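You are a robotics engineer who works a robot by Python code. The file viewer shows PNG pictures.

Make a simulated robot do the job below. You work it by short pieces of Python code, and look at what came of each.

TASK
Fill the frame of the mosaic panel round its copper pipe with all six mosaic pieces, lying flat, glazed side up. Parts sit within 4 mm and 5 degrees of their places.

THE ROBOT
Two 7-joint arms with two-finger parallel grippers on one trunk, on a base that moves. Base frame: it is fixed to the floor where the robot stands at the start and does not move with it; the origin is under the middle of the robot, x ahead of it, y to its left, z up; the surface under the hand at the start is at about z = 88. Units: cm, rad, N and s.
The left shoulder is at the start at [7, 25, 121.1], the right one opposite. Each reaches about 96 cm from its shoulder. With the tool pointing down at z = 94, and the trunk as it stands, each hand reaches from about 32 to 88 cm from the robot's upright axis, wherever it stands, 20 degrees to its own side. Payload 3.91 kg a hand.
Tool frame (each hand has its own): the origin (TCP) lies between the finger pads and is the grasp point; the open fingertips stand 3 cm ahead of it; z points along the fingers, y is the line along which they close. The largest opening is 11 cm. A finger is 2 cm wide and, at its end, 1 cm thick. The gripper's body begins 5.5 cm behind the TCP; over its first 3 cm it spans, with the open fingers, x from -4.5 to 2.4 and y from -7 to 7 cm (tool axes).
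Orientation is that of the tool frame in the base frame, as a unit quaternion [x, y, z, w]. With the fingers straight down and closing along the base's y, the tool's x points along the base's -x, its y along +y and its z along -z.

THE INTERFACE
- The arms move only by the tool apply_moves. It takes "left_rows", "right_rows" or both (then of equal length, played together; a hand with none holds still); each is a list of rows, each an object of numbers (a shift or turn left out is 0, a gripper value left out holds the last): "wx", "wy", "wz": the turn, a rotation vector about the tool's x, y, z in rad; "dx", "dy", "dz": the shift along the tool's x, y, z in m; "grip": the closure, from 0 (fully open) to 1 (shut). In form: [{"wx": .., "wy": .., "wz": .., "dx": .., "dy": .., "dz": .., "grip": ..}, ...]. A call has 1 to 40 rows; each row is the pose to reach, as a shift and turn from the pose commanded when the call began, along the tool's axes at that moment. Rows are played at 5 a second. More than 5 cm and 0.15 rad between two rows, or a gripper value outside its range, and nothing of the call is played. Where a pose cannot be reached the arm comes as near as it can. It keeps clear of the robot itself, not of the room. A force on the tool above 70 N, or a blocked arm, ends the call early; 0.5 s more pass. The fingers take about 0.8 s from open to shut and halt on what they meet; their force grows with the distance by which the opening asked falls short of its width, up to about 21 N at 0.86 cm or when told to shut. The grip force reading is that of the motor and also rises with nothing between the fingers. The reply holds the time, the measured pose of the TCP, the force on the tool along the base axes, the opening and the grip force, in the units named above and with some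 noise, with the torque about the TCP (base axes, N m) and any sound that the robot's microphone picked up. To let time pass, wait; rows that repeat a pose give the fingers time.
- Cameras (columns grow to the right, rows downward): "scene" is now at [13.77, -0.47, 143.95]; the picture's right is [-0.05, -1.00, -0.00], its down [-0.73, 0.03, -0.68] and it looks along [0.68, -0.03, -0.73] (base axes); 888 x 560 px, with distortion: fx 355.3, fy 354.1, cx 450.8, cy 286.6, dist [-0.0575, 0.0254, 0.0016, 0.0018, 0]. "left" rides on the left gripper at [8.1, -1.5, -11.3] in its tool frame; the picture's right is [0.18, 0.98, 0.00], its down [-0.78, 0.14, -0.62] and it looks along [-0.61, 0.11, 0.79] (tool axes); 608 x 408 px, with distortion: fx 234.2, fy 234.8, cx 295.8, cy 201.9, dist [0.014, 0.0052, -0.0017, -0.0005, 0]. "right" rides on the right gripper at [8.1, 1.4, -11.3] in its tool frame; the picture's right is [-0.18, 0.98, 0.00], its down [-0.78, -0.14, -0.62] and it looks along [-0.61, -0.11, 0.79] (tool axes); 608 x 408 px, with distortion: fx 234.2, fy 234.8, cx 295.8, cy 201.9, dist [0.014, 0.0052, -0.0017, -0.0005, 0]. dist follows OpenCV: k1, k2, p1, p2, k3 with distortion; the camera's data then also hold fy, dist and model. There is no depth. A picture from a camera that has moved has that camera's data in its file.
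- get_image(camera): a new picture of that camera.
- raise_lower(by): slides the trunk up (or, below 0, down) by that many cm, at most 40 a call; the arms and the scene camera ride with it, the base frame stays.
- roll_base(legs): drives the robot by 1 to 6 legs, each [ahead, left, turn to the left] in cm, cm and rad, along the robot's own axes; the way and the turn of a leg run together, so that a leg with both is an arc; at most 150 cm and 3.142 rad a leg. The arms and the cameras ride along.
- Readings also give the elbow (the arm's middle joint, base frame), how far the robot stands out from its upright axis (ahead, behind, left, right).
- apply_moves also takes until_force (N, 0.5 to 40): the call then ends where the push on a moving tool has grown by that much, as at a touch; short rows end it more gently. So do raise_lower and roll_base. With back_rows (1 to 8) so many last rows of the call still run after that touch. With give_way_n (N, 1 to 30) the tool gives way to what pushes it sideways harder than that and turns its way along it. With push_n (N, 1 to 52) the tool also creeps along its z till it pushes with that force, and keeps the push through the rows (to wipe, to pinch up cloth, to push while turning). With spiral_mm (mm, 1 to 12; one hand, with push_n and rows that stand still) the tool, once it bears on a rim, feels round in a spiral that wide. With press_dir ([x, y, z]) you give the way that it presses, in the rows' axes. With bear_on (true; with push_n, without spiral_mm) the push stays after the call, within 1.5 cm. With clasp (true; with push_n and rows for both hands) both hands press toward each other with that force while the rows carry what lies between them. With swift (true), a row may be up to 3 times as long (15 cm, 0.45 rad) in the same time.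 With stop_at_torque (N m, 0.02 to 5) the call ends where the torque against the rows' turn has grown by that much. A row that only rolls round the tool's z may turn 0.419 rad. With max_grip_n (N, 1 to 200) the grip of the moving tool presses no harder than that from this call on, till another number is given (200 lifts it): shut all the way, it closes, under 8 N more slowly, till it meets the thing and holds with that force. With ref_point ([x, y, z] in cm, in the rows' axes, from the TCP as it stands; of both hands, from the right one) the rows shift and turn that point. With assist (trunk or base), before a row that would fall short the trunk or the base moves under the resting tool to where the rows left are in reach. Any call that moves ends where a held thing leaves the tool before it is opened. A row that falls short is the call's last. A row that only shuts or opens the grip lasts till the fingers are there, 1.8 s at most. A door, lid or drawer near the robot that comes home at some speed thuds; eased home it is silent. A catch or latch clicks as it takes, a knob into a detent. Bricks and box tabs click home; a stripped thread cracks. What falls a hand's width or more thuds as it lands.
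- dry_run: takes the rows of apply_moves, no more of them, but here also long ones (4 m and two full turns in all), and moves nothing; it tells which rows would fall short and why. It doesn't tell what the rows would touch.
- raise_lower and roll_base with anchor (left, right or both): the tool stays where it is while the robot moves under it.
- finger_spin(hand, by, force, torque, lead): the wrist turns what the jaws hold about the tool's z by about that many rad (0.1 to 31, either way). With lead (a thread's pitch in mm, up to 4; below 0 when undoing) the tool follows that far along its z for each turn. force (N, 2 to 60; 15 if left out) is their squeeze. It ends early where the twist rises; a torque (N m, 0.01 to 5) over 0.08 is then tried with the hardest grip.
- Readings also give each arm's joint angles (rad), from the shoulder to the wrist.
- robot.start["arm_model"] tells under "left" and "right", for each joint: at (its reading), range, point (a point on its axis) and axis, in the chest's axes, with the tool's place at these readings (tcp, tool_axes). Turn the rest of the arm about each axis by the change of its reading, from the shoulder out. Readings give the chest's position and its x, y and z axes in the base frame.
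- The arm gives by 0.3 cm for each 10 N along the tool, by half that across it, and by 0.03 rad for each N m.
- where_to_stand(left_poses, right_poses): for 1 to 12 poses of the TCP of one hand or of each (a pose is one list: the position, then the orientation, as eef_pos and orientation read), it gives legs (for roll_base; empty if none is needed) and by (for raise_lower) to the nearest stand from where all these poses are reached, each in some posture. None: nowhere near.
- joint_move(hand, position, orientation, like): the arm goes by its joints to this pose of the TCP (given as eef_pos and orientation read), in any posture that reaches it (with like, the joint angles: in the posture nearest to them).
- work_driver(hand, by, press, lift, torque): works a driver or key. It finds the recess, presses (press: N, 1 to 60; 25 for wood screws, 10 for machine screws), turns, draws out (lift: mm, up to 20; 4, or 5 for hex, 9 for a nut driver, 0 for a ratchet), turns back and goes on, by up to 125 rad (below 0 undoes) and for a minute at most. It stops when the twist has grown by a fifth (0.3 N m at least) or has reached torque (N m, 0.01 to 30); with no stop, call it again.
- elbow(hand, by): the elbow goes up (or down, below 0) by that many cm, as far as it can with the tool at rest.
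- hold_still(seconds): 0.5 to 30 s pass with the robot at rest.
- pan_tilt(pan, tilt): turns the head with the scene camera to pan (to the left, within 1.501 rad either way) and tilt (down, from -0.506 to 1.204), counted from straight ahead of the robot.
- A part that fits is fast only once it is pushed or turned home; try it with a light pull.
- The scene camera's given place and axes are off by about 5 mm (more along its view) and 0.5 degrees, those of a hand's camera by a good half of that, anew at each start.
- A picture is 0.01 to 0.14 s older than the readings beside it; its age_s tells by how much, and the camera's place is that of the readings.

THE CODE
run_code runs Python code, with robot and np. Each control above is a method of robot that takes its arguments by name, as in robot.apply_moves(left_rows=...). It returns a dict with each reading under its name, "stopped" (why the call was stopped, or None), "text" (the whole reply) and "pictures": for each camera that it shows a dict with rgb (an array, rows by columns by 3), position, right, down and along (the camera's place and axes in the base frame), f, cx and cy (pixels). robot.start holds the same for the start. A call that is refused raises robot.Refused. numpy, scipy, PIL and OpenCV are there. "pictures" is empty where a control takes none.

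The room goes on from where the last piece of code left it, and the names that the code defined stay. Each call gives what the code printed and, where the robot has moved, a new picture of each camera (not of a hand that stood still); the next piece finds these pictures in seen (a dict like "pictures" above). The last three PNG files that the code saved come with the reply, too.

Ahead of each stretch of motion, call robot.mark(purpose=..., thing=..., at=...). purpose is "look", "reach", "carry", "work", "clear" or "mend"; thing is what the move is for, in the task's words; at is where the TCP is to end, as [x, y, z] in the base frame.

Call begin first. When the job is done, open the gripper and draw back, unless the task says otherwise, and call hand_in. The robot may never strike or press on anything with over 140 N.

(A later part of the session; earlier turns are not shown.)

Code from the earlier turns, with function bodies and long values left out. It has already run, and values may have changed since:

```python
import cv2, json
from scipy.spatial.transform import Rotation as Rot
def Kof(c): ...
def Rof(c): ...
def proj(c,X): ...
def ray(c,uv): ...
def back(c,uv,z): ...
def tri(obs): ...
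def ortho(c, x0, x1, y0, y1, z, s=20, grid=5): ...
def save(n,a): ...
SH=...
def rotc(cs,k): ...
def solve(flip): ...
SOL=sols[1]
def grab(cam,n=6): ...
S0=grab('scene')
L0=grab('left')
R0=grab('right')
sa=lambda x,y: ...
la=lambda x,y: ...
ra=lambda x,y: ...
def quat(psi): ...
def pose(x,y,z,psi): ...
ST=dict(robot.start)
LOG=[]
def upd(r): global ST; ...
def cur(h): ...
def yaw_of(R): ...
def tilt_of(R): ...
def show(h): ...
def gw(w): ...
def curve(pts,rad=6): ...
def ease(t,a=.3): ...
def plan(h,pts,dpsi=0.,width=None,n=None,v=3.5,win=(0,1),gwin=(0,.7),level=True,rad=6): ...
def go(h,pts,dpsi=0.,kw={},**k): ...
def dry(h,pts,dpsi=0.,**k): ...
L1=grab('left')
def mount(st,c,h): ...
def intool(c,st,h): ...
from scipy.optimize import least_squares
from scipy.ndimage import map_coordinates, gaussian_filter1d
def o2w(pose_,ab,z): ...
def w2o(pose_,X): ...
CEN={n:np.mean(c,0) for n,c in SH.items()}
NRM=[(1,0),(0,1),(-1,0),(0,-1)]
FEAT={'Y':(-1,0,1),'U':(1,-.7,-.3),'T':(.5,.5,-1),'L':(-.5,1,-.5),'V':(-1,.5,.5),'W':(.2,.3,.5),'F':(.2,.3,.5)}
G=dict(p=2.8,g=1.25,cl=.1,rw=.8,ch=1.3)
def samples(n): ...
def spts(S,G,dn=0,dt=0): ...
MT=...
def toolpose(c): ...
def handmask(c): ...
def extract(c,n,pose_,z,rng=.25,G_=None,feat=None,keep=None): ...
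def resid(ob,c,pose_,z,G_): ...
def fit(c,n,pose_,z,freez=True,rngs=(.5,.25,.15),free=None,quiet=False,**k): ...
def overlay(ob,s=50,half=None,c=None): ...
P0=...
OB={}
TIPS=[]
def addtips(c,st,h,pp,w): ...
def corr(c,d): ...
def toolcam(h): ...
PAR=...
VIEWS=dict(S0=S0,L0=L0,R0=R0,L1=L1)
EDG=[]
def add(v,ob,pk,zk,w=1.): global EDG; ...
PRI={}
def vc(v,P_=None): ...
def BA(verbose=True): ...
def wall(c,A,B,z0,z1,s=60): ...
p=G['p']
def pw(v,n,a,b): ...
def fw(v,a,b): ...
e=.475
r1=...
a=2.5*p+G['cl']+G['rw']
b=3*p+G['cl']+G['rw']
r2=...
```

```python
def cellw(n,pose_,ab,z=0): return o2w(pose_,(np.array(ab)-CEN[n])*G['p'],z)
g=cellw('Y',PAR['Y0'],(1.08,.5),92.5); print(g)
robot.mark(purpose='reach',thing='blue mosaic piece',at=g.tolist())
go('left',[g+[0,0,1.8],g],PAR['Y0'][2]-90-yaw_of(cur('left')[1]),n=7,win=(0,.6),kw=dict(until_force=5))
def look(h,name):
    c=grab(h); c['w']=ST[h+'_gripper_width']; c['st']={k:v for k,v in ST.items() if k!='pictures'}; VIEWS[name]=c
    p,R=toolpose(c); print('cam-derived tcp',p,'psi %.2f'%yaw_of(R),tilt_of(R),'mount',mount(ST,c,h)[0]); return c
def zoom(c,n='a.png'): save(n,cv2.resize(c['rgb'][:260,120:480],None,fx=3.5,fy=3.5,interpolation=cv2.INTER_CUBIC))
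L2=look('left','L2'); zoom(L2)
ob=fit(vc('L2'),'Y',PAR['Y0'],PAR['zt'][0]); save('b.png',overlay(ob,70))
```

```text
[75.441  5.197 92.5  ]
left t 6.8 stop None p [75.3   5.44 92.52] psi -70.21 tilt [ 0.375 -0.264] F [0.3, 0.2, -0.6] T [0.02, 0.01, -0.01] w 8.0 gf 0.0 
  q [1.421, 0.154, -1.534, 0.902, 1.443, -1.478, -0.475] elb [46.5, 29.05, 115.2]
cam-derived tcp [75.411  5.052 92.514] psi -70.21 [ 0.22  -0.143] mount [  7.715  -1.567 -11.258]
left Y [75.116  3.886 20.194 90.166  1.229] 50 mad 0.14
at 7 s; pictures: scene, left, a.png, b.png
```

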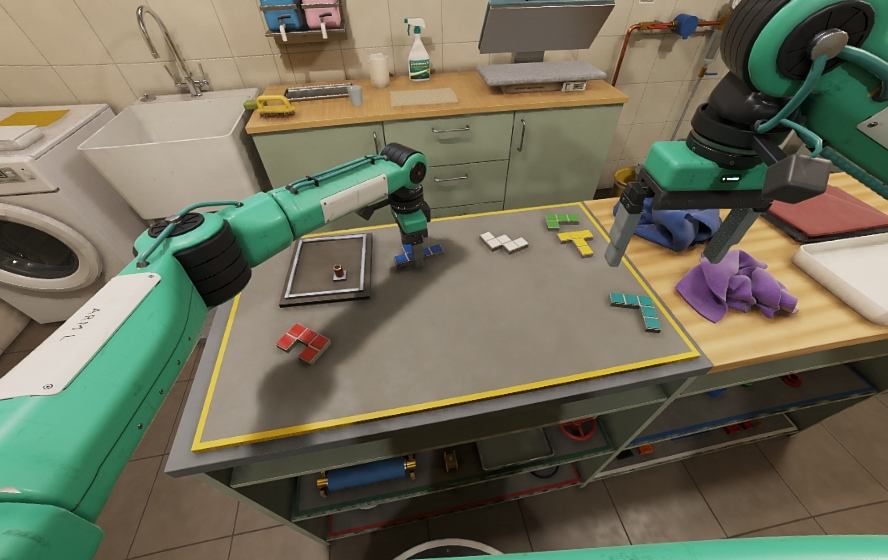

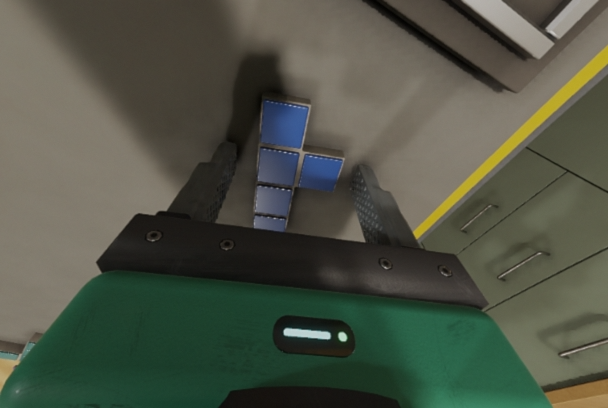

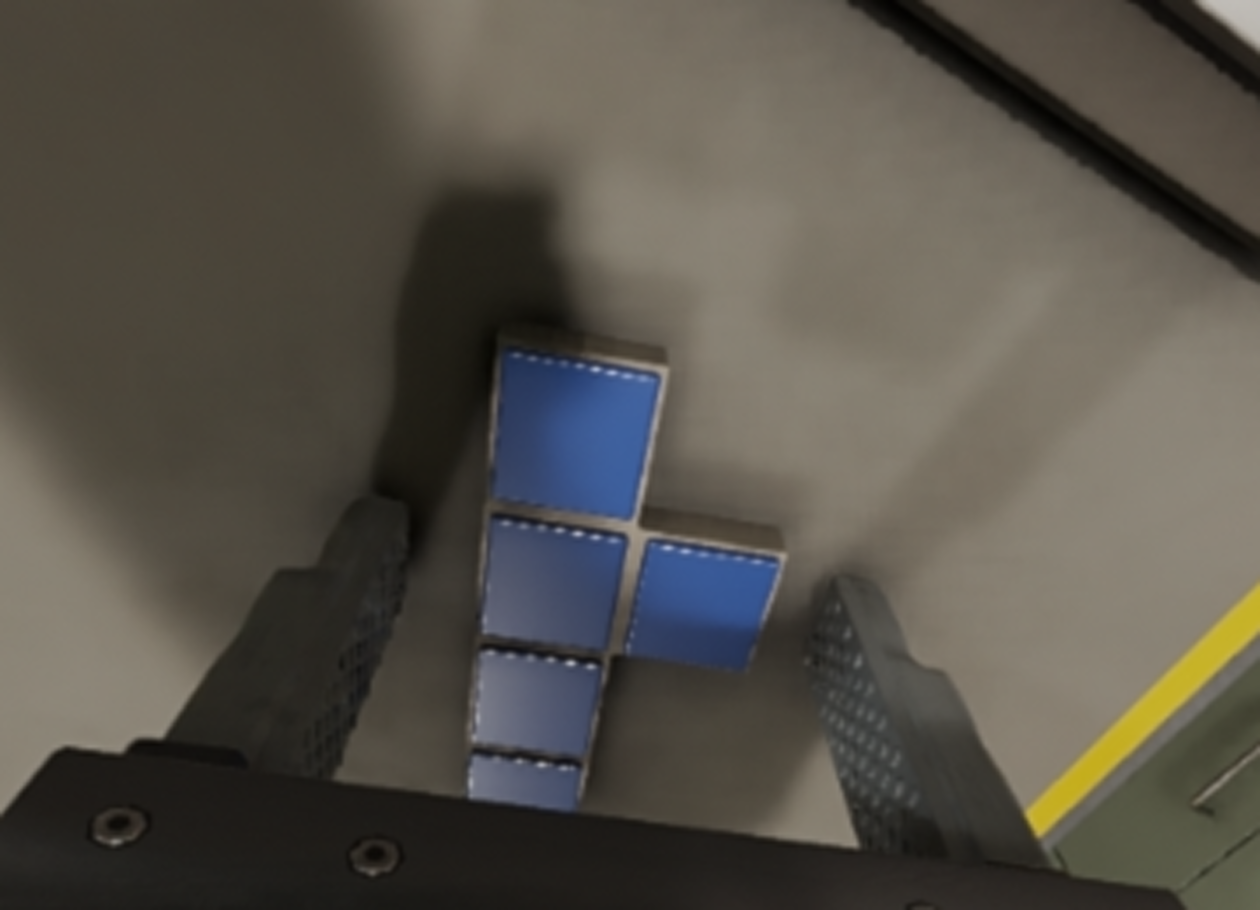

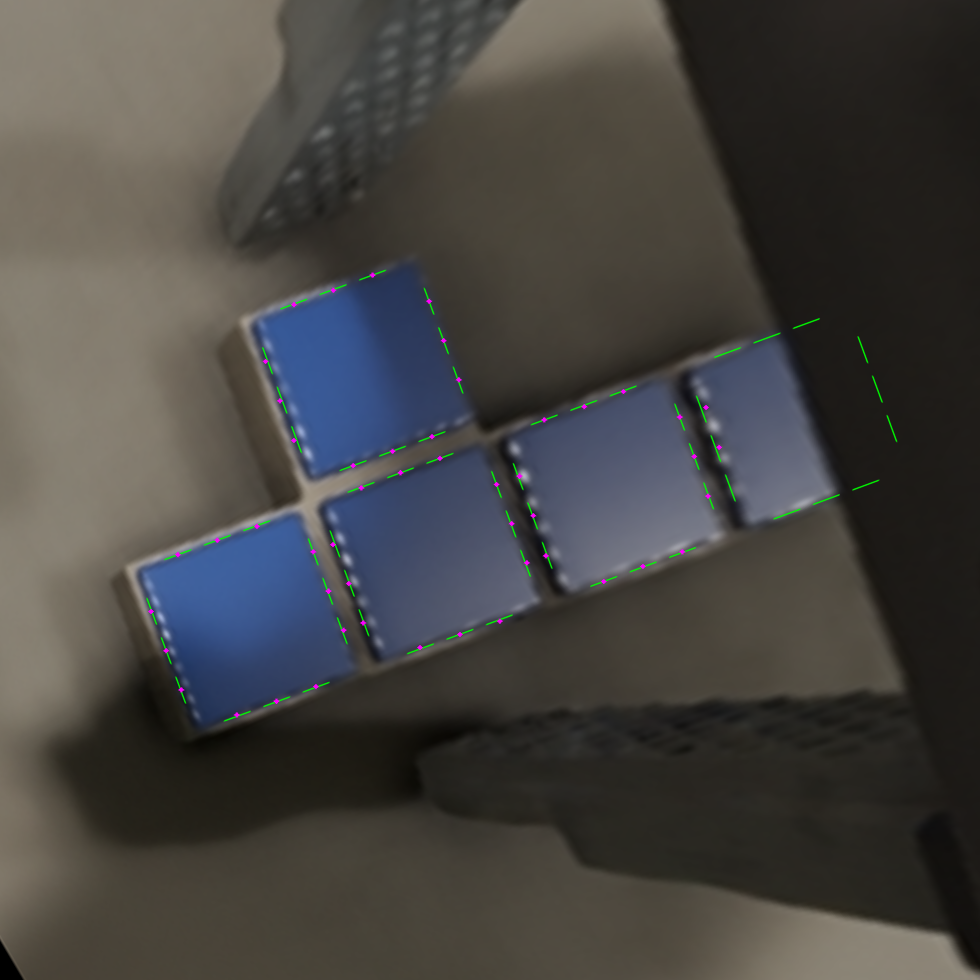

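```python
print(LOG[-1]['cams'].keys())
for l in LOG:
    if 'left' in l['cams']: print(l['cams']['left']['position'],l['cams']['left']['along'],mount(l,l['cams']['left'],'left')[0])
print(L2['position'],L2['sd'],L1['position'],L1['sd'])
print(seen['left']['position'],seen['left']['along'])
for i in range(3):
    c=robot.get_image(camera='left')['pictures']['left'];print(c['position'],c['along'],c['age_s'])
print(ST['text'])
```

```text
dict_keys([])
[ 71.14  12.22 103.72] (array([0., 0., 0.]), array([0., 0., 0.]), np.float64(3.9452095948568386)) [ 71.67  12.5  107.83] (array([0., 0., 0.]), array([0., 0., 0.]), np.float64(5.427240547740529))
[ 71.14  12.22 103.72] [ 0.312 -0.536 -0.784]
[ 71.14  12.22 103.72] [ 0.312 -0.536 -0.784] 0.03
[ 71.14  12.22 103.72] [ 0.312 -0.536 -0.784] 0.03
[ 71.14  12.22 103.72] [ 0.312 -0.536 -0.784] 0.03
t: 6.8
left_eef_pos: [75.3, 5.44, 92.52]
left_orientation: [0.575, 0.818, 0.0, 0.004]
left_contact_force: [0.3, 0.2, -0.6]
left_ft_torque: [0.02, 0.01, -0.01]
left_gripper_width: 8.0
left_grasp_force: 0.0
left_joint angles: [1.421, 0.154, -1.534, 0.902, 1.443, -1.478, -0.475]
left_elbow: [46.5, 29.05, 115.2]
right_eef_pos: [42.63, -26.31, 119.25]
right_orientation: [0.0, 1.0, 0.001, -0.001]
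right_contact_force: [-0.4, -0.1, 0.3]
right_ft_torque: [-0.03, 0.01, 0.0]
right_gripper_width: 11.02
right_grasp_force: 0.0
right_joint angles: [1.569, 0.986, -1.021, 2.182, -1.237, 2.011, -1.871]
right_elbow: [30.71, -57.44, 121.94]
left joints allow a turn about the tool's z of: [2.443, -3.491]
trunk travel left (down, up): [-64.6, 29.4]
robot x, y, heading: [0.34, 0.24, 0.002]
stands out: [81.3, 29.0, 36.5, 65.6]
chest position: [0.65, -0.1, 120.9]
chest axes: [[1.0, 0.0, -0.0043], [0.0, 1.0, 0.0011], [0.0043, -0.0011, 1.0]]
head pan, tilt: [-0.047, 0.817]
at 7 s; pictures: none, as the robot has not moved
```

```python
def fk(h,q,st=None,full=False):
    m=robot.start['arm_model'][h]; st=st or ST
    T=np.eye(4); pts=[]
    for i in range(7):
        R=Rot.from_rotvec(np.array(m['axis'][i])/np.linalg.norm(m['axis'][i])*(q[i]-m['at'][i])).as_matrix(); p=np.array(m['point'][i])
        pts.append(T[:3,:3]@p+T[:3,3])
        A=np.eye(4);A[:3,:3]=R;A[:3,3]=p-R@p; T=T@A
    C=np.array(st['chest axes']).T; c0=np.array(st['chest position'])
    p=c0+C@(T[:3,:3]@m['tcp']+T[:3,3]); R=Rot.from_matrix(C@T[:3,:3]@np.array(m['tool_axes']).T)
    return (p,R,[c0+C@a for a in pts]) if full else (p,R)
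for st,c in [(robot.start,L0),(LOG[0],L1),(LOG[1],L2)]:
    for h in('left','right'):
        p,R=fk(h,st[h+'_joint angles'],st); print(h,p,'%.2f'%yaw_of(R),tilt_of(R),'| read',st[h+'_eef_pos'],tilt_of(Rot.from_quat(st[h+'_orientation'])),'| cam',(toolpose(c)[0],tilt_of(toolpose(c)[1])) if h=='left' else '')
Ra=grab('right');print(toolpose(Ra)[0],toolpose(R0)[0],Ra['along'],R0['along'])
```

```text
left [ 55.146  13.267 117.476] 0.07 [0.096 0.049] | read [55.66, 13.16, 117.35] [-0.229 -0.   ] | cam (array([ 55.639,  13.206, 117.304]), array([-0.132,  0.1  ]))
right [ 42.192 -26.354 119.374] -0.08 [ 0.129 -0.089] | read [42.55, -26.31, 119.3] [-0.115  0.   ] | cam 
left [75.771  5.652 96.89 ] -69.26 [0.247 0.197] | read [76.11, 5.48, 96.57] [0.036 0.254] | cam (array([76.   ,  5.475, 96.556]), array([-0.061,  0.237]))
right [ 42.272 -26.267 119.304] 0.09 [0.086 0.05 ] | read [42.52, -26.35, 119.29] [-0.115  0.115] | cam 
left [75.093  5.35  92.782] -70.22 [ 0.581 -0.305] | read [75.3, 5.44, 92.52] [ 0.375 -0.264] | cam (array([75.411,  5.052, 92.514]), array([ 0.22 , -0.143]))
right [ 42.315 -26.29  119.307] 0.02 [0.113 0.065] | read [42.63, -26.31, 119.25] [-0.115  0.115] | cam 
[ 42.464 -26.267 119.291] [ 42.589 -26.289 119.253] [ 0.604 -0.107 -0.79 ] [ 0.605 -0.108 -0.789]
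at 7 s; pictures: none, as the robot has not moved
```

```python
def grip(h,w,n=1,**kw):
    r=upd(robot.apply_moves(**{h+'_rows':[dict(grip=gw(w))]*n},**kw)); show(h); return r
grip('left',4.3)
L3=look('left','L3'); zoom(L3)
ob3=fit(vc('L3'),'Y',PAR['Y0'],PAR['zt'][0]); save('b.png',overlay(ob3,70))
```

```text
left t 7.3 stop None p [75.33  5.43 92.55] psi -70.30 tilt [ 0.281 -0.198] F [-0.1, 0.3, -0.6] T [-0.02, -0.01, 0.01] w 5.42 gf 20.9 
  q [1.421, 0.152, -1.534, 0.901, 1.443, -1.48, -0.476] elb [46.58, 28.93, 115.29]
cam-derived tcp [75.436  5.046 92.543] psi -70.21 [ 0.198 -0.068] mount [  7.721  -1.596 -11.254]
left Y [75.011  3.862 20.094 90.18   1.233] 38 mad 0.13
at 7 s; pictures: scene, left, a.png, b.png
```

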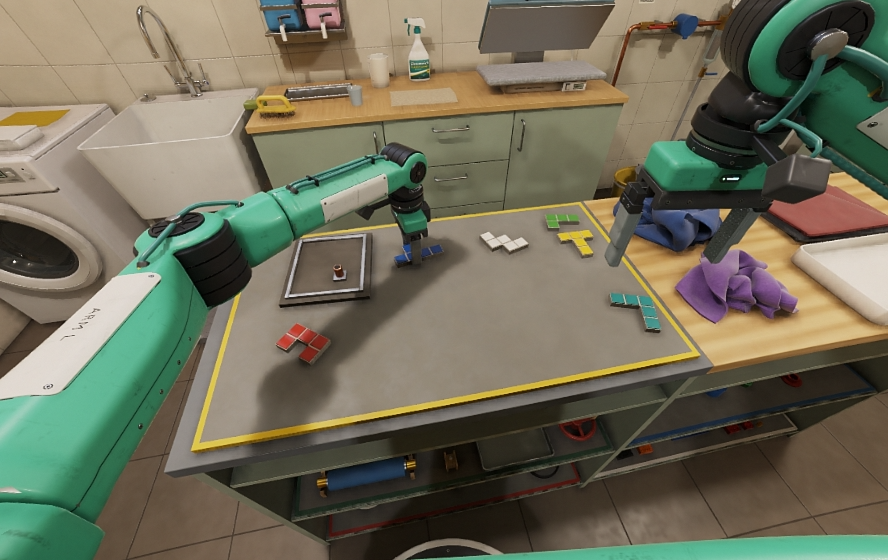

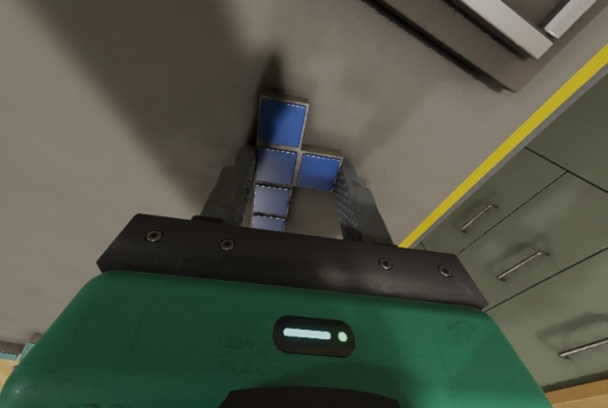

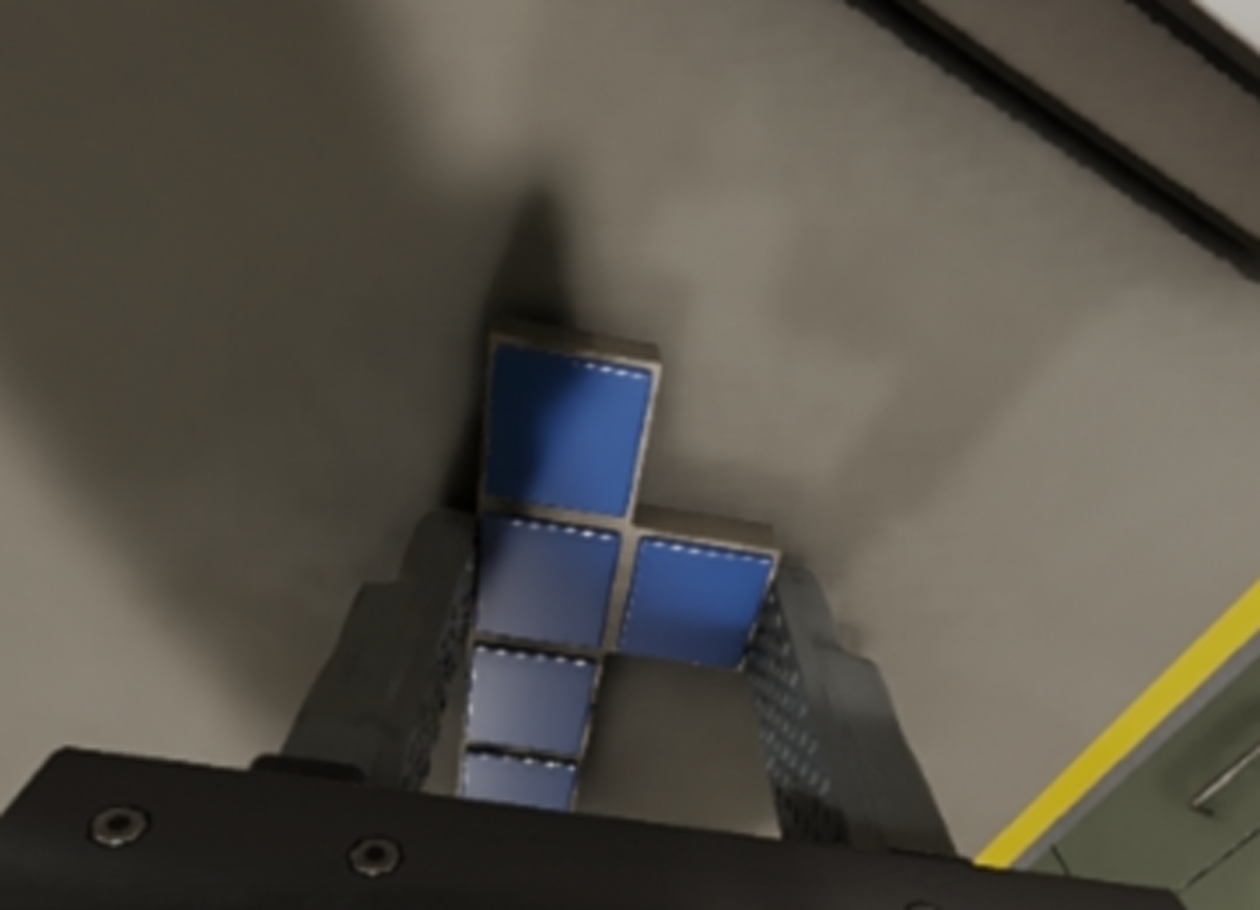

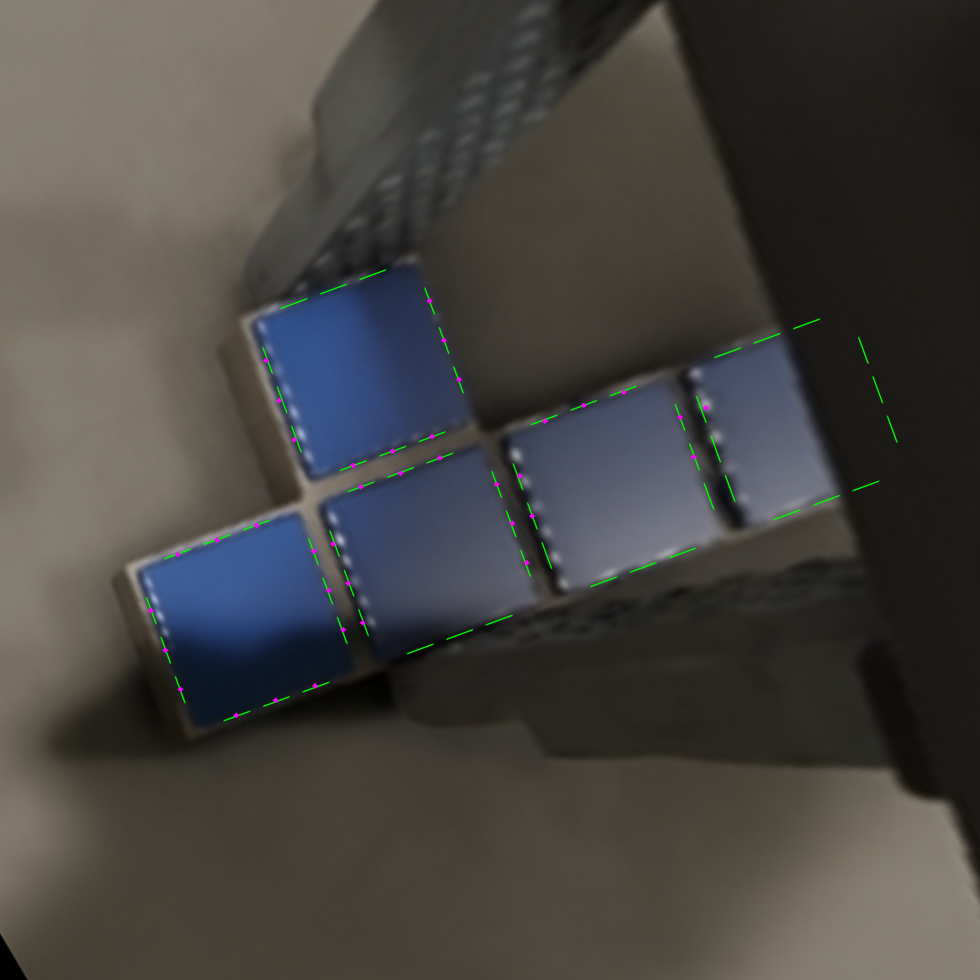

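```python
def target(n,F):
    fs,f,k,i,j=SOL[n]; c=np.mean(list(fs),0)
    X=o2w(F,(c-[2,2.5])*G['p'],0); return np.array([X[0],X[1],F[2]+90*k])
def wrap(a): return (a+180)%360-180
G.update(p=2.8,g=1.235)
HOLD=dict(ab=w2o(ob3['pose'],toolpose(L3)[0]),dpsi=yaw_of(toolpose(L3)[1])-ob3['pose'][2],dz=toolpose(L3)[0][2]-ob3['z']);print(HOLD)
T=target('Y',PAR['F0']); t=o2w(T,HOLD['ab'],95.6); dp=(T[2]-ob3['pose'][2]); print(T,t,dp)
p0=cur('left')[0]
pts=[p0+[0,0,7.5],t+[0,0,4.4],t]
if 'every row' in dry('left',pts,dp,win=(.15,.95),rad=5):
    robot.mark(purpose='carry',thing='blue mosaic piece',at=[t[0],t[1],93.7])
    go('left',pts,dp,win=(.15,.95),rad=5)
    L4=look('left','L4'); save('a.png',cv2.resize(L4['rgb'][:270],None,fx=2.4,fy=2.4,interpolation=cv2.INTER_CUBIC))
    save('b.png',ortho(vc('L4'),61,84,12,35,90.7,48,1))
```

```text
{'ab': array([-0.966,  0.806]), 'dpsi': np.float64(-90.30587982615586), 'dz': np.float64(2.3636249839027244)}
[ 78.379  22.022 184.325] [77.648 20.997 95.6  ] 164.23187893951274
32 every row is in reach
left t 11.8 stop stopped in row 21 (left hand): the held thing left the tool; the commanded pose is now the measured one p [ 77.17  16.85 100.05] psi 37.45 tilt [-0.326 -0.11 ] F [0.6, -0.1, -0.2] T [0.01, 0.04, -0.01] w 4.3 gf 0.0 
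  q [1.492, 0.342, -1.445, 0.96, 1.456, -1.609, 1.265] elb [45.17, 36.72, 118.0]
cam-derived tcp [ 77.123  16.952 100.084] psi 37.53 [-0.203 -0.251] mount [  8.125  -1.425 -11.277]
at 12 s; pictures: scene, left, a.png, b.png
```

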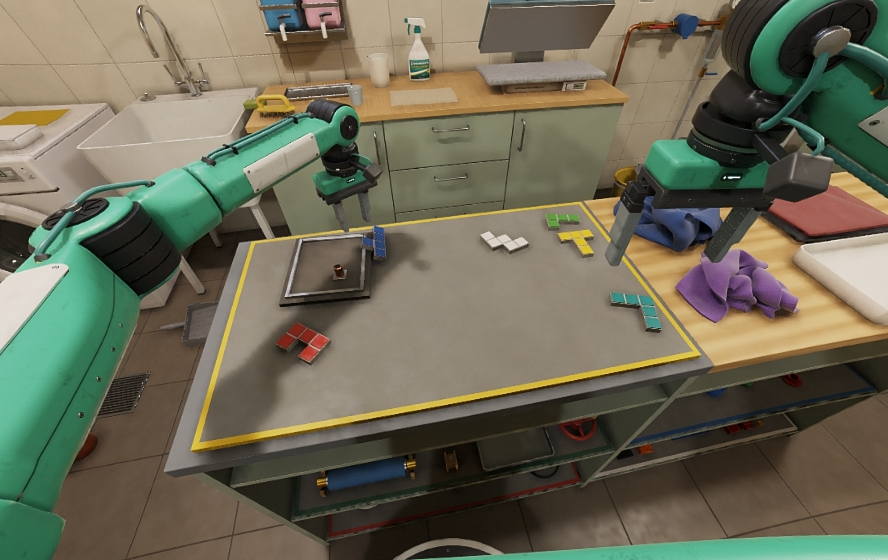

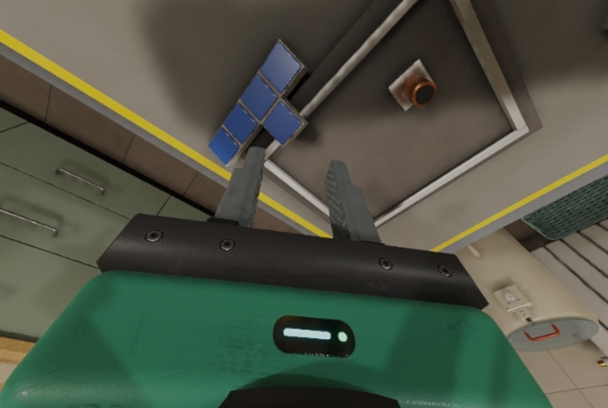

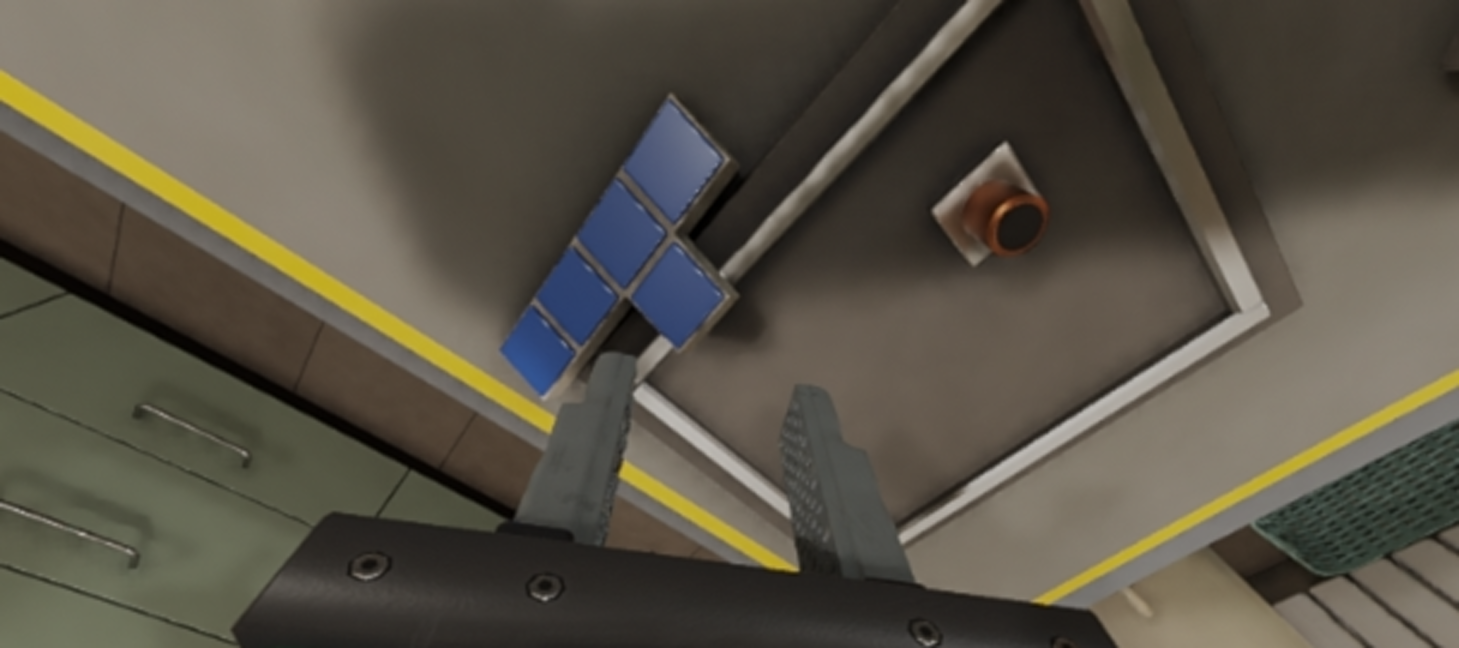

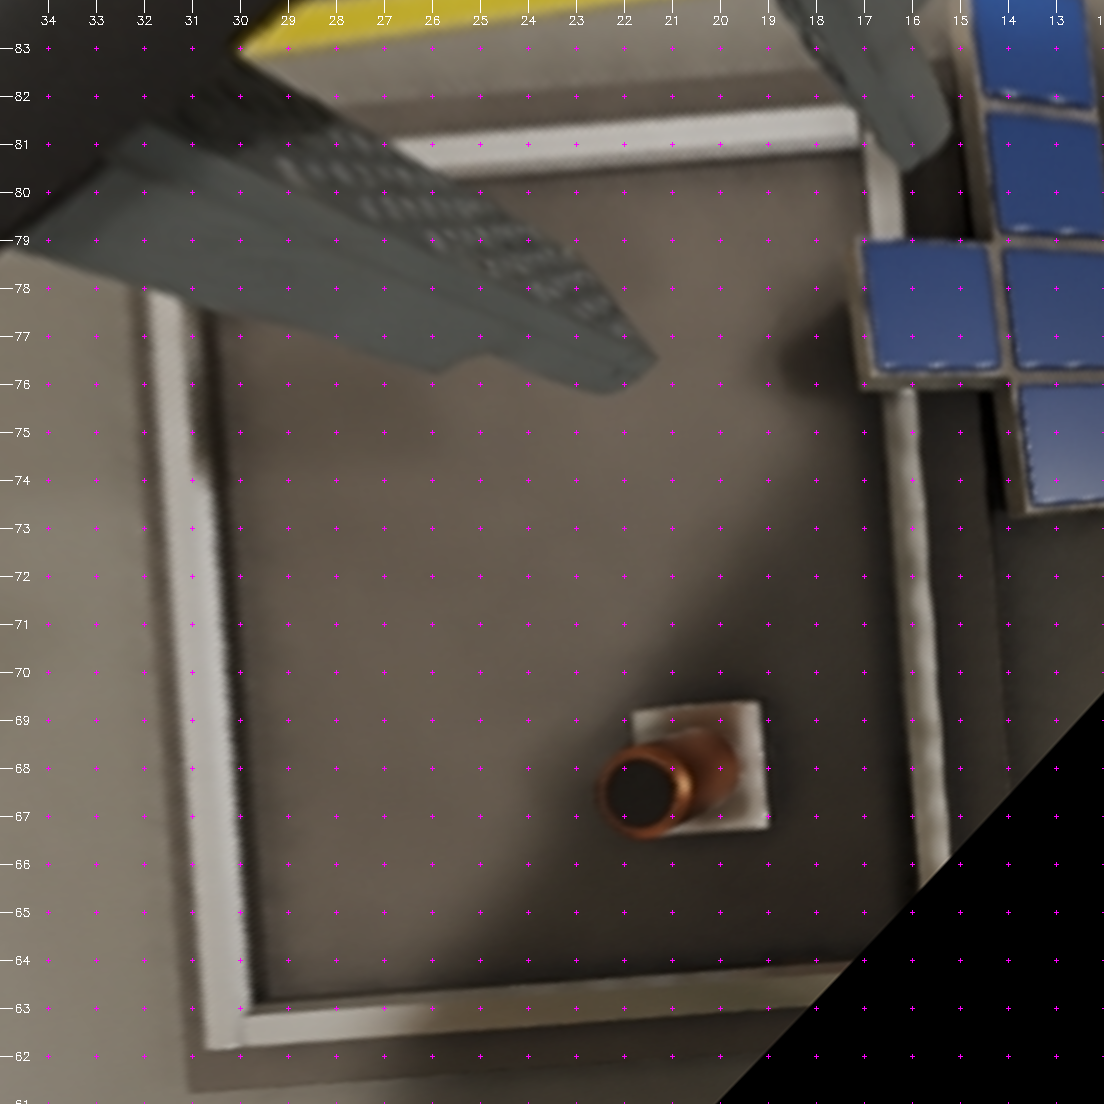

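```python
import os
print(ST['text']); print(sorted(os.listdir('.')))
S4=grab('scene'); VIEWS['S4']=S4; R4=grab('right'); R4['w']=11.02; VIEWS['R4']=R4
def tc(c,d=None):
    o=toolcam(c['cam']); o['rgb']=c['rgb']; o['img']=c['img']
    if d is not None: o=corr(o,d)
    F=np.diag([-1,1,-1.]); o['position']=F@o['position']
    for k in('right','down','along'): o[k]=F@o[k]
    return o
save('a.png',np.vstack([ortho(tc(c),-2,1.5,-7,7,-3,100,1) for c in (L0,L1,L3,L4)]))
save('b.png',np.hstack([cv2.resize(S4['rgb'][190:290,315:405],None,fx=8,fy=8,interpolation=cv2.INTER_CUBIC),cv2.resize(R4['rgb'][150:250,460:550],None,fx=8,fy=8,interpolation=cv2.INTER_CUBIC)]))
save('c.png',cv2.resize(S4['rgb'][180:280,590:770],None,fx=8,fy=8,interpolation=cv2.INTER_CUBIC))
```

```text
t: 11.8
left_eef_pos: [77.17, 16.85, 100.05]
left_orientation: [-0.321, 0.947, 0.0, -0.003]
left_contact_force: [0.6, -0.1, -0.2]
left_ft_torque: [0.01, 0.04, -0.01]
left_gripper_width: 4.3
left_grasp_force: 0.0
left_joint angles: [1.492, 0.342, -1.445, 0.96, 1.456, -1.609, 1.265]
left_elbow: [45.17, 36.72, 118.0]
right_eef_pos: [42.56, -26.33, 119.29]
right_orientation: [0.0, 1.0, 0.001, -0.001]
right_contact_force: [0.4, 0.5, 0.4]
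right_ft_torque: [0.01, 0.01, 0.01]
right_gripper_width: 11.02
right_grasp_force: 0.0
right_joint angles: [1.573, 0.986, -1.021, 2.18, -1.234, 2.014, -1.871]
right_elbow: [30.48, -57.16, 121.93]
left joints allow a turn about the tool's z of: [4.189, -1.745]
trunk travel left (down, up): [-64.4, 29.6]
robot x, y, heading: [0.34, 0.24, 0.002]
stands out: [82.6, 29.0, 44.3, 65.5]
chest position: [0.47, -0.07, 120.93]
chest axes: [[1.0, 0.0, -0.0043], [0.0, 1.0, 0.0004], [0.0043, -0.0004, 1.0]]
head pan, tilt: [-0.047, 0.817]
stopped in row 21 (left hand): the held thing left the tool; the commanded pose is now the measured one
['.link', '.mark', '.new', '.shown', 'a.png', 'b.png', 'c.png', 'now.json', 'pics', 'printed.txt', 'scene0.png']
at 12 s; pictures: a.png, b.png, c.png
```

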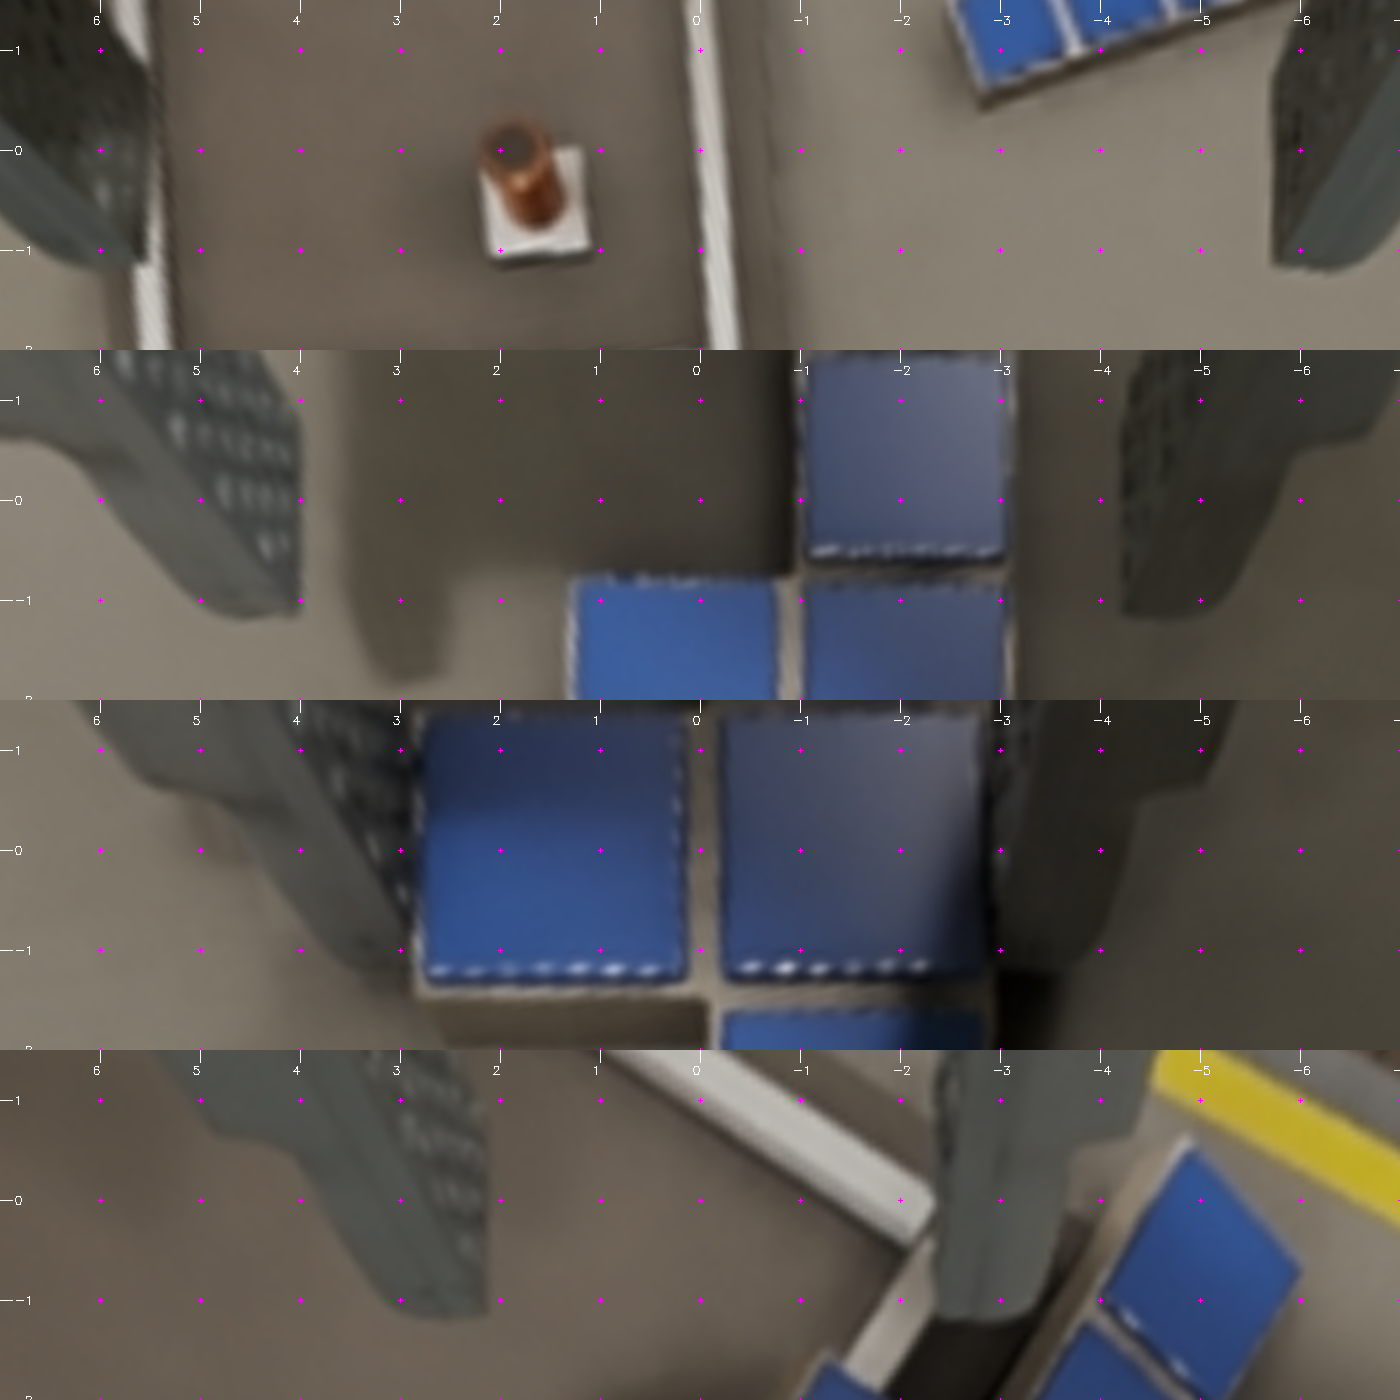

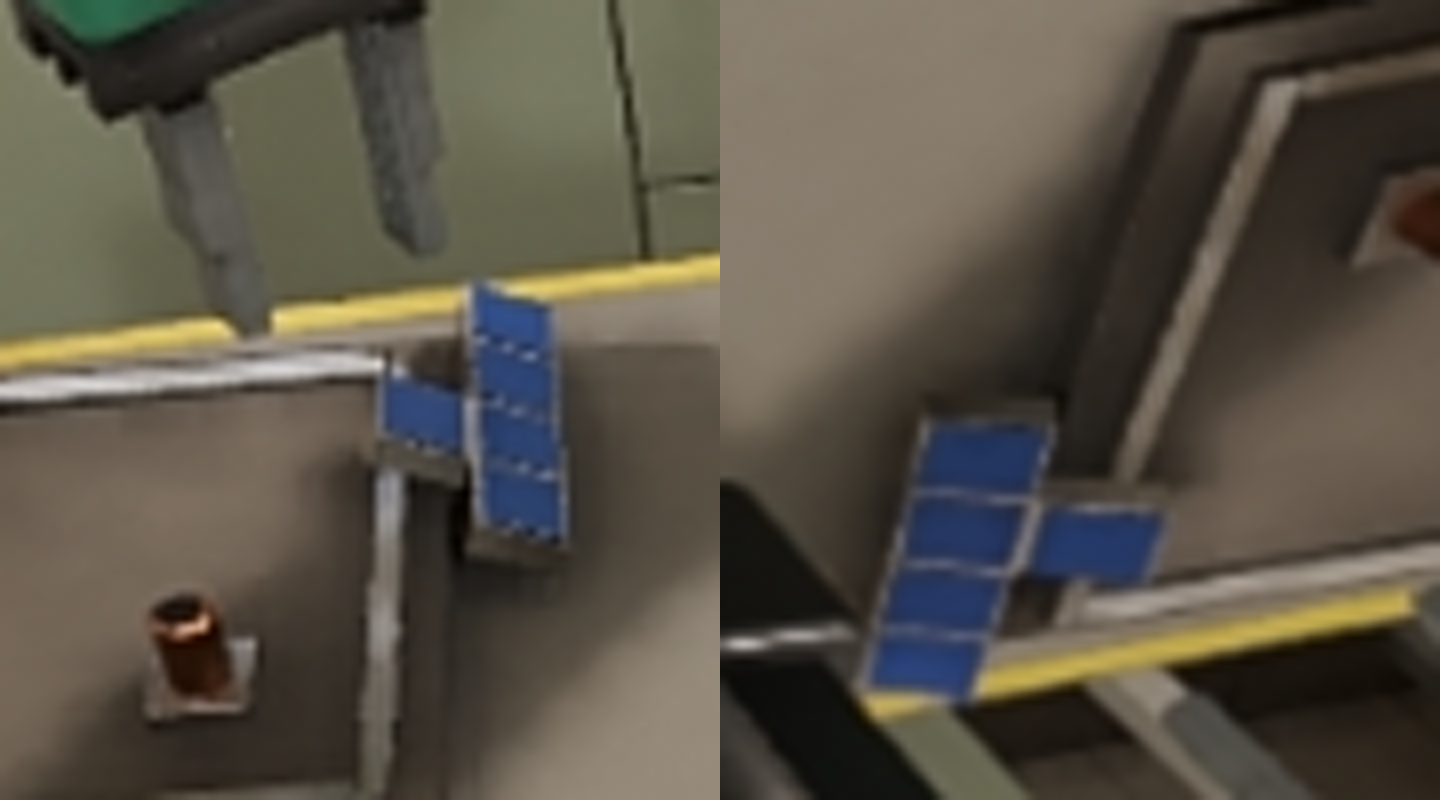

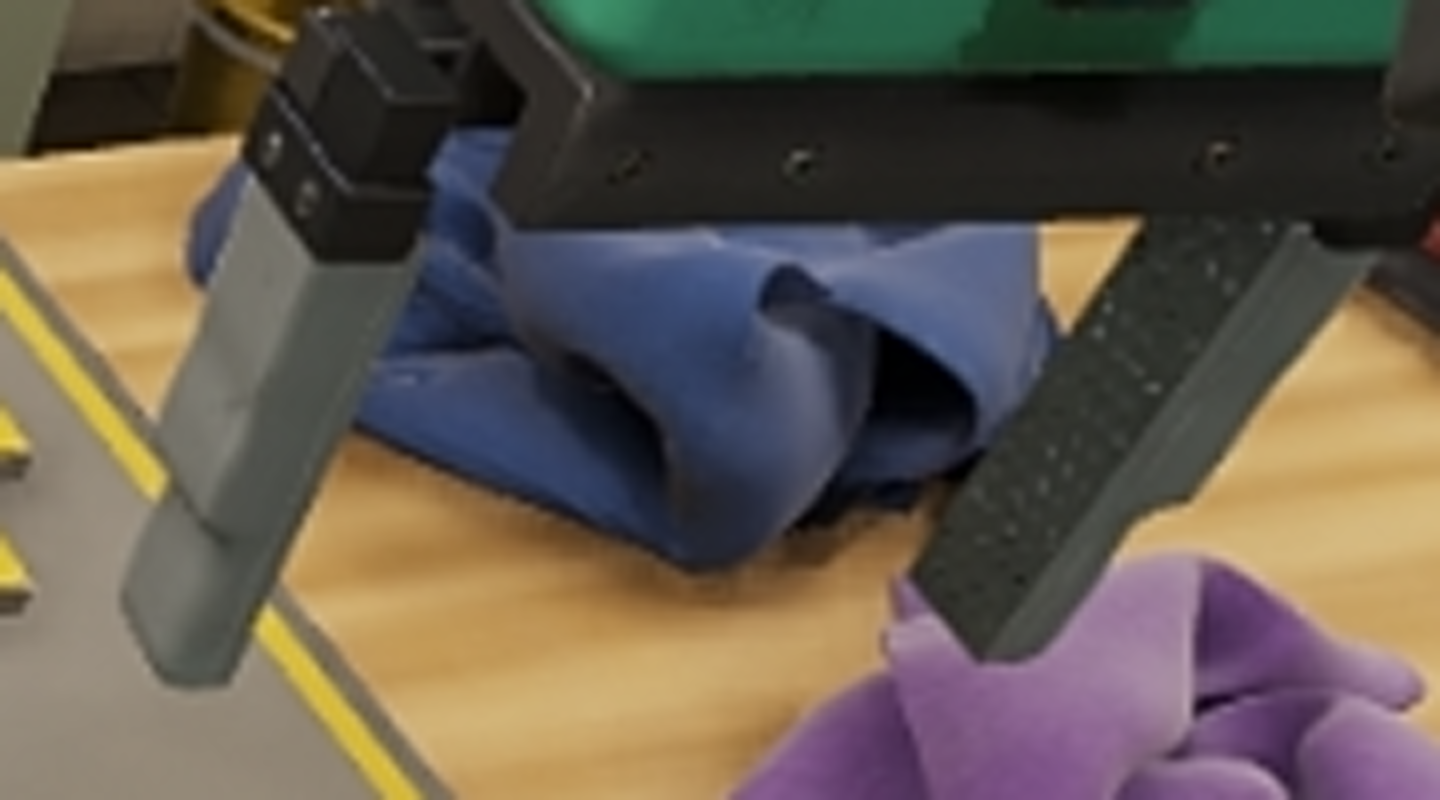

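```python
G.update(cl=.12,ro=.95,cz=.25,dc=0.,dp=.6,pm=2.3,ch=1.33)
def samples(n):
    S=[]
    if n!='F':
        for c in SH[n]:
            for m in NRM:
                for t in (-.6,0,.6): S.append([*(c-CEN[n]),*m,0,t,-1])
    else:
        for m in NRM:
            Lh=8.4 if m[0] else 7
            for t in np.arange(-Lh+.7,Lh-.6,.7):
                for kd,pol in ((1,1),(2,-1),(4,1)): S.append([2.5*m[0],3*m[1],*m,kd,t,pol])
            for t in (-.8,0,.8): S.append([1,-1.5,*m,3,t,-1])
    return np.array(S,float)
def wpts(pose_,z,S,G,dn=0,dt=0):
    k=S[:,4].astype(int)
    off=np.array([G['g'],G['cl'],G['ro'],G['ch'],G['pm']])[k]+dn-S[:,6]*G.get('b',0)
    dz=np.array([0,-G['cz'],0,G['dc'],-G['dp']])[k]
    ab=S[:,:2]*G['p']+S[:,2:4]*off[:,None]+np.c_[-S[:,3],S[:,2]]*(S[:,5]+dt)[:,None]
    return l2w(pose_,z,np.c_[ab,dz])
def l2w(pose_,z,L):
    L=np.asarray(L,float); X=o2w([0,0,pose_[2]],L[...,:2],L[...,2])
    if len(pose_)>3: X=Rot.from_rotvec([pose_[3],pose_[4],0],degrees=True).apply(X)
    return X+[pose_[0],pose_[1],z]
def extract(c,n,pose_,z,rng=.25,G_=None,feat=None,keep=None,msk=None):
    G_=G_ or G; S=samples(n)
    if n=='F':
        X=wpts(pose_,z,S,G_); N=wpts(pose_,z,S,G_,1)-X; V=c['position']-X; sl=(V*N).sum(1)/V[:,2]
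        S=S[~((S[:,4]==1)&(sl>.3))&~((S[:,4]==4)&(sl>0))]
    if keep is not None: S=S[keep(S)]
    f=c['img']@np.array(feat or FEAT[n],np.float32); m=handmask(c)
    if msk is not None: m=m|msk
    if 'F0' in PAR:
        Fp,Fz=(pose_,z) if n=='F' else (PAR['F0'],PAR['zr'][0]); a=np.linspace(0,6.28,16)
        X=np.vstack([o2w(Fp,np.c_[2.8+1.0*np.cos(a),-4.2+1.0*np.sin(a)],Fz+h) for h in (0,2.5)]); U=proj(c,X)
        if abs(U).max()<3000 and (n=='F' or z<Fz+2.5): cv2.fillConvexPoly(m,cv2.convexHull(U.astype(np.int32)),1)
    ds=np.arange(-rng-.1,rng+.101,.01); H,W_=f.shape
    uv=np.array([[proj(c,wpts(pose_,z,S,G_,d,t)) for t in np.linspace(-.3,.3,7)] for d in ds])
    pr=map_coordinates(f,[uv[...,1].clip(-5,H+5),uv[...,0].clip(-5,W_+5)],order=3,mode='nearest').mean(1)
    gr=gaussian_filter1d(pr,3,axis=0,order=1)*S[:,6]
    mid=len(ds)//2; u0=uv[mid,3]
    ok=(u0[:,0]>5)&(u0[:,0]<W_-6)&(u0[:,1]>5)&(u0[:,1]<H-6)
    ok&=map_coordinates(m,[uv[mid,:,:,1].clip(0,H),uv[mid,:,:,0].clip(0,W_)],order=0,mode='nearest').max(0)==0
    k=gr[10:-10].argmax(0)+10; st=gr[k,np.arange(len(S))]
    ok&=(k>10)&(k<len(ds)-11)
    if ok.sum(): ok&=st>.22*np.percentile(st[ok],75)
    u=uv[k,3,np.arange(len(S))]; tg=uv[mid,6]-uv[mid,0]; tg/=np.linalg.norm(tg,axis=1)[:,None]+1e-9
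    return dict(c=c,n=n,S=S[ok],u=u[ok],nn=np.c_[-tg[:,1],tg[:,0]][ok])
def resid(ob,c,pose_,z,G_): return ((proj(c,wpts(pose_,z,ob['S'],G_))-ob['u'])*ob['nn']).sum(1)
def fit(c,n,pose_,z,freez=True,rngs=(.5,.25,.15),free=None,quiet=False,**k):
    free=free if free is not None else ['b']; G.setdefault('b',0.); m=len(pose_)
    x=np.r_[pose_,z,[G[a] for a in free]]; GG=lambda x:{**G,**dict(zip(free,x[m+1:]))}
    for rg in rngs:
        ob=extract(c,n,x[:m],x[m],rg,GG(x),**k)
        r=least_squares(lambda x:np.r_[resid(ob,c,x[:m],x[m] if freez else z,GG(x)),(x[m]-z)*(.05 if freez else 1),(x[m+1:]-[G[a] for a in free])*2],x,loss='soft_l1',f_scale=.25); x=r.x
    ob['pose']=x[:m];ob['z']=x[m];ob['G']=GG(x)
    if not quiet: print(c['cam'],n,x,len(ob['u']),'mad %.2f'%np.median(abs(r.fun)))
    return ob
def overlay(ob,s=50,half=None,c=None):
    c=c or ob['c'];p=ob['pose'];z=ob['z'];half=half or (12 if ob['n']=='F' else 7)
    o=ortho(c,p[0]-half,p[0]+half+1e-6,p[1]-half,p[1]+half+1e-6,z,s,0)
    px=lambda X:(int(round(((p[1]+half-X[1])*s-.5)*16)),int(round(((p[0]+half-X[0])*s-.5)*16)))
    fl=lambda X:c['position']+(X-c['position'])*((z-c['position'][2])/(X[:,2]-c['position'][2]))[:,None]
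    S=samples(ob['n'])
    for a,b in zip(fl(wpts(p,z,S,ob['G'],0,-.15)),fl(wpts(p,z,S,ob['G'],0,.15))): cv2.line(o,px(a),px(b),(0,255,0),1,cv2.LINE_AA,4)
    for X in back(c,ob['u'],z): cv2.circle(o,px(X),24,(255,0,255),-1,cv2.LINE_AA,4)
    return o
TIPS=[]
def addtips2(h,w,yl,yr,xn,xf):
    d=tc(dict(cam=h,rgb=0,img=0))
    for y,s in((yl,1),(yr,-1)):
        for x,sx in((xn,1),(xf,-1)): TIPS.append((h,proj(d,[x,y,-3]),np.array([sx*.95,s*(w+.1)/2,3.])))
addtips2('left',10.98,5.54,-5.72,-1.14,.76);addtips2('left',4.3,2.13,-2.35,-1.14,.76);addtips2('right',11.02,5.34,-5.56,-.9,.92)
EDG=[e for e in EDG if e[2]!='F0']
OF={}
for v,w in (('S0',.3),('L0',.6),('R0',.5),('L1',1),('L2',1),('L4',1)):
    OF[v]=fit(vc(v),'F',PAR['F0'],90.75,rngs=(.3,.2,.15),freez=v in('L4','L0','R0','S0'),keep=(lambda S:~((S[:,2]==1)&(S[:,5]>1)&(S[:,4]!=3))) if v=='L4' else None); add(v,OF[v],'F0','zr',w)
add('L2',fit(vc('L2'),'Y',PAR['Y0'],90.15),'Y0','zt',1)
save('a.png',overlay(OF['L4'],50)); save('b.png',np.hstack([overlay(OF[v],50)[:800,700:] for v in('L1','L2','L0')]))
```

```text
scene F [72.374 23.468  4.378 90.374 -0.073] 150 mad 0.15
left F [72.04  23.343  4.327 90.51  -0.068] 129 mad 0.11
right F [72.104 23.563  4.379 90.62  -0.058] 79 mad 0.05
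left F [71.852 23.282  4.305 90.75  -0.062] 10 mad 0.04
left F [71.999 23.203  4.262 90.75  -0.   ] 6 mad 0.00
left F [71.987 23.554  4.241 90.669 -0.027] 116 mad 0.15
left Y [75.132  3.851 20.18  90.106  0.   ] 51 mad 0.13
at 12 s; pictures: a.png, b.png
```

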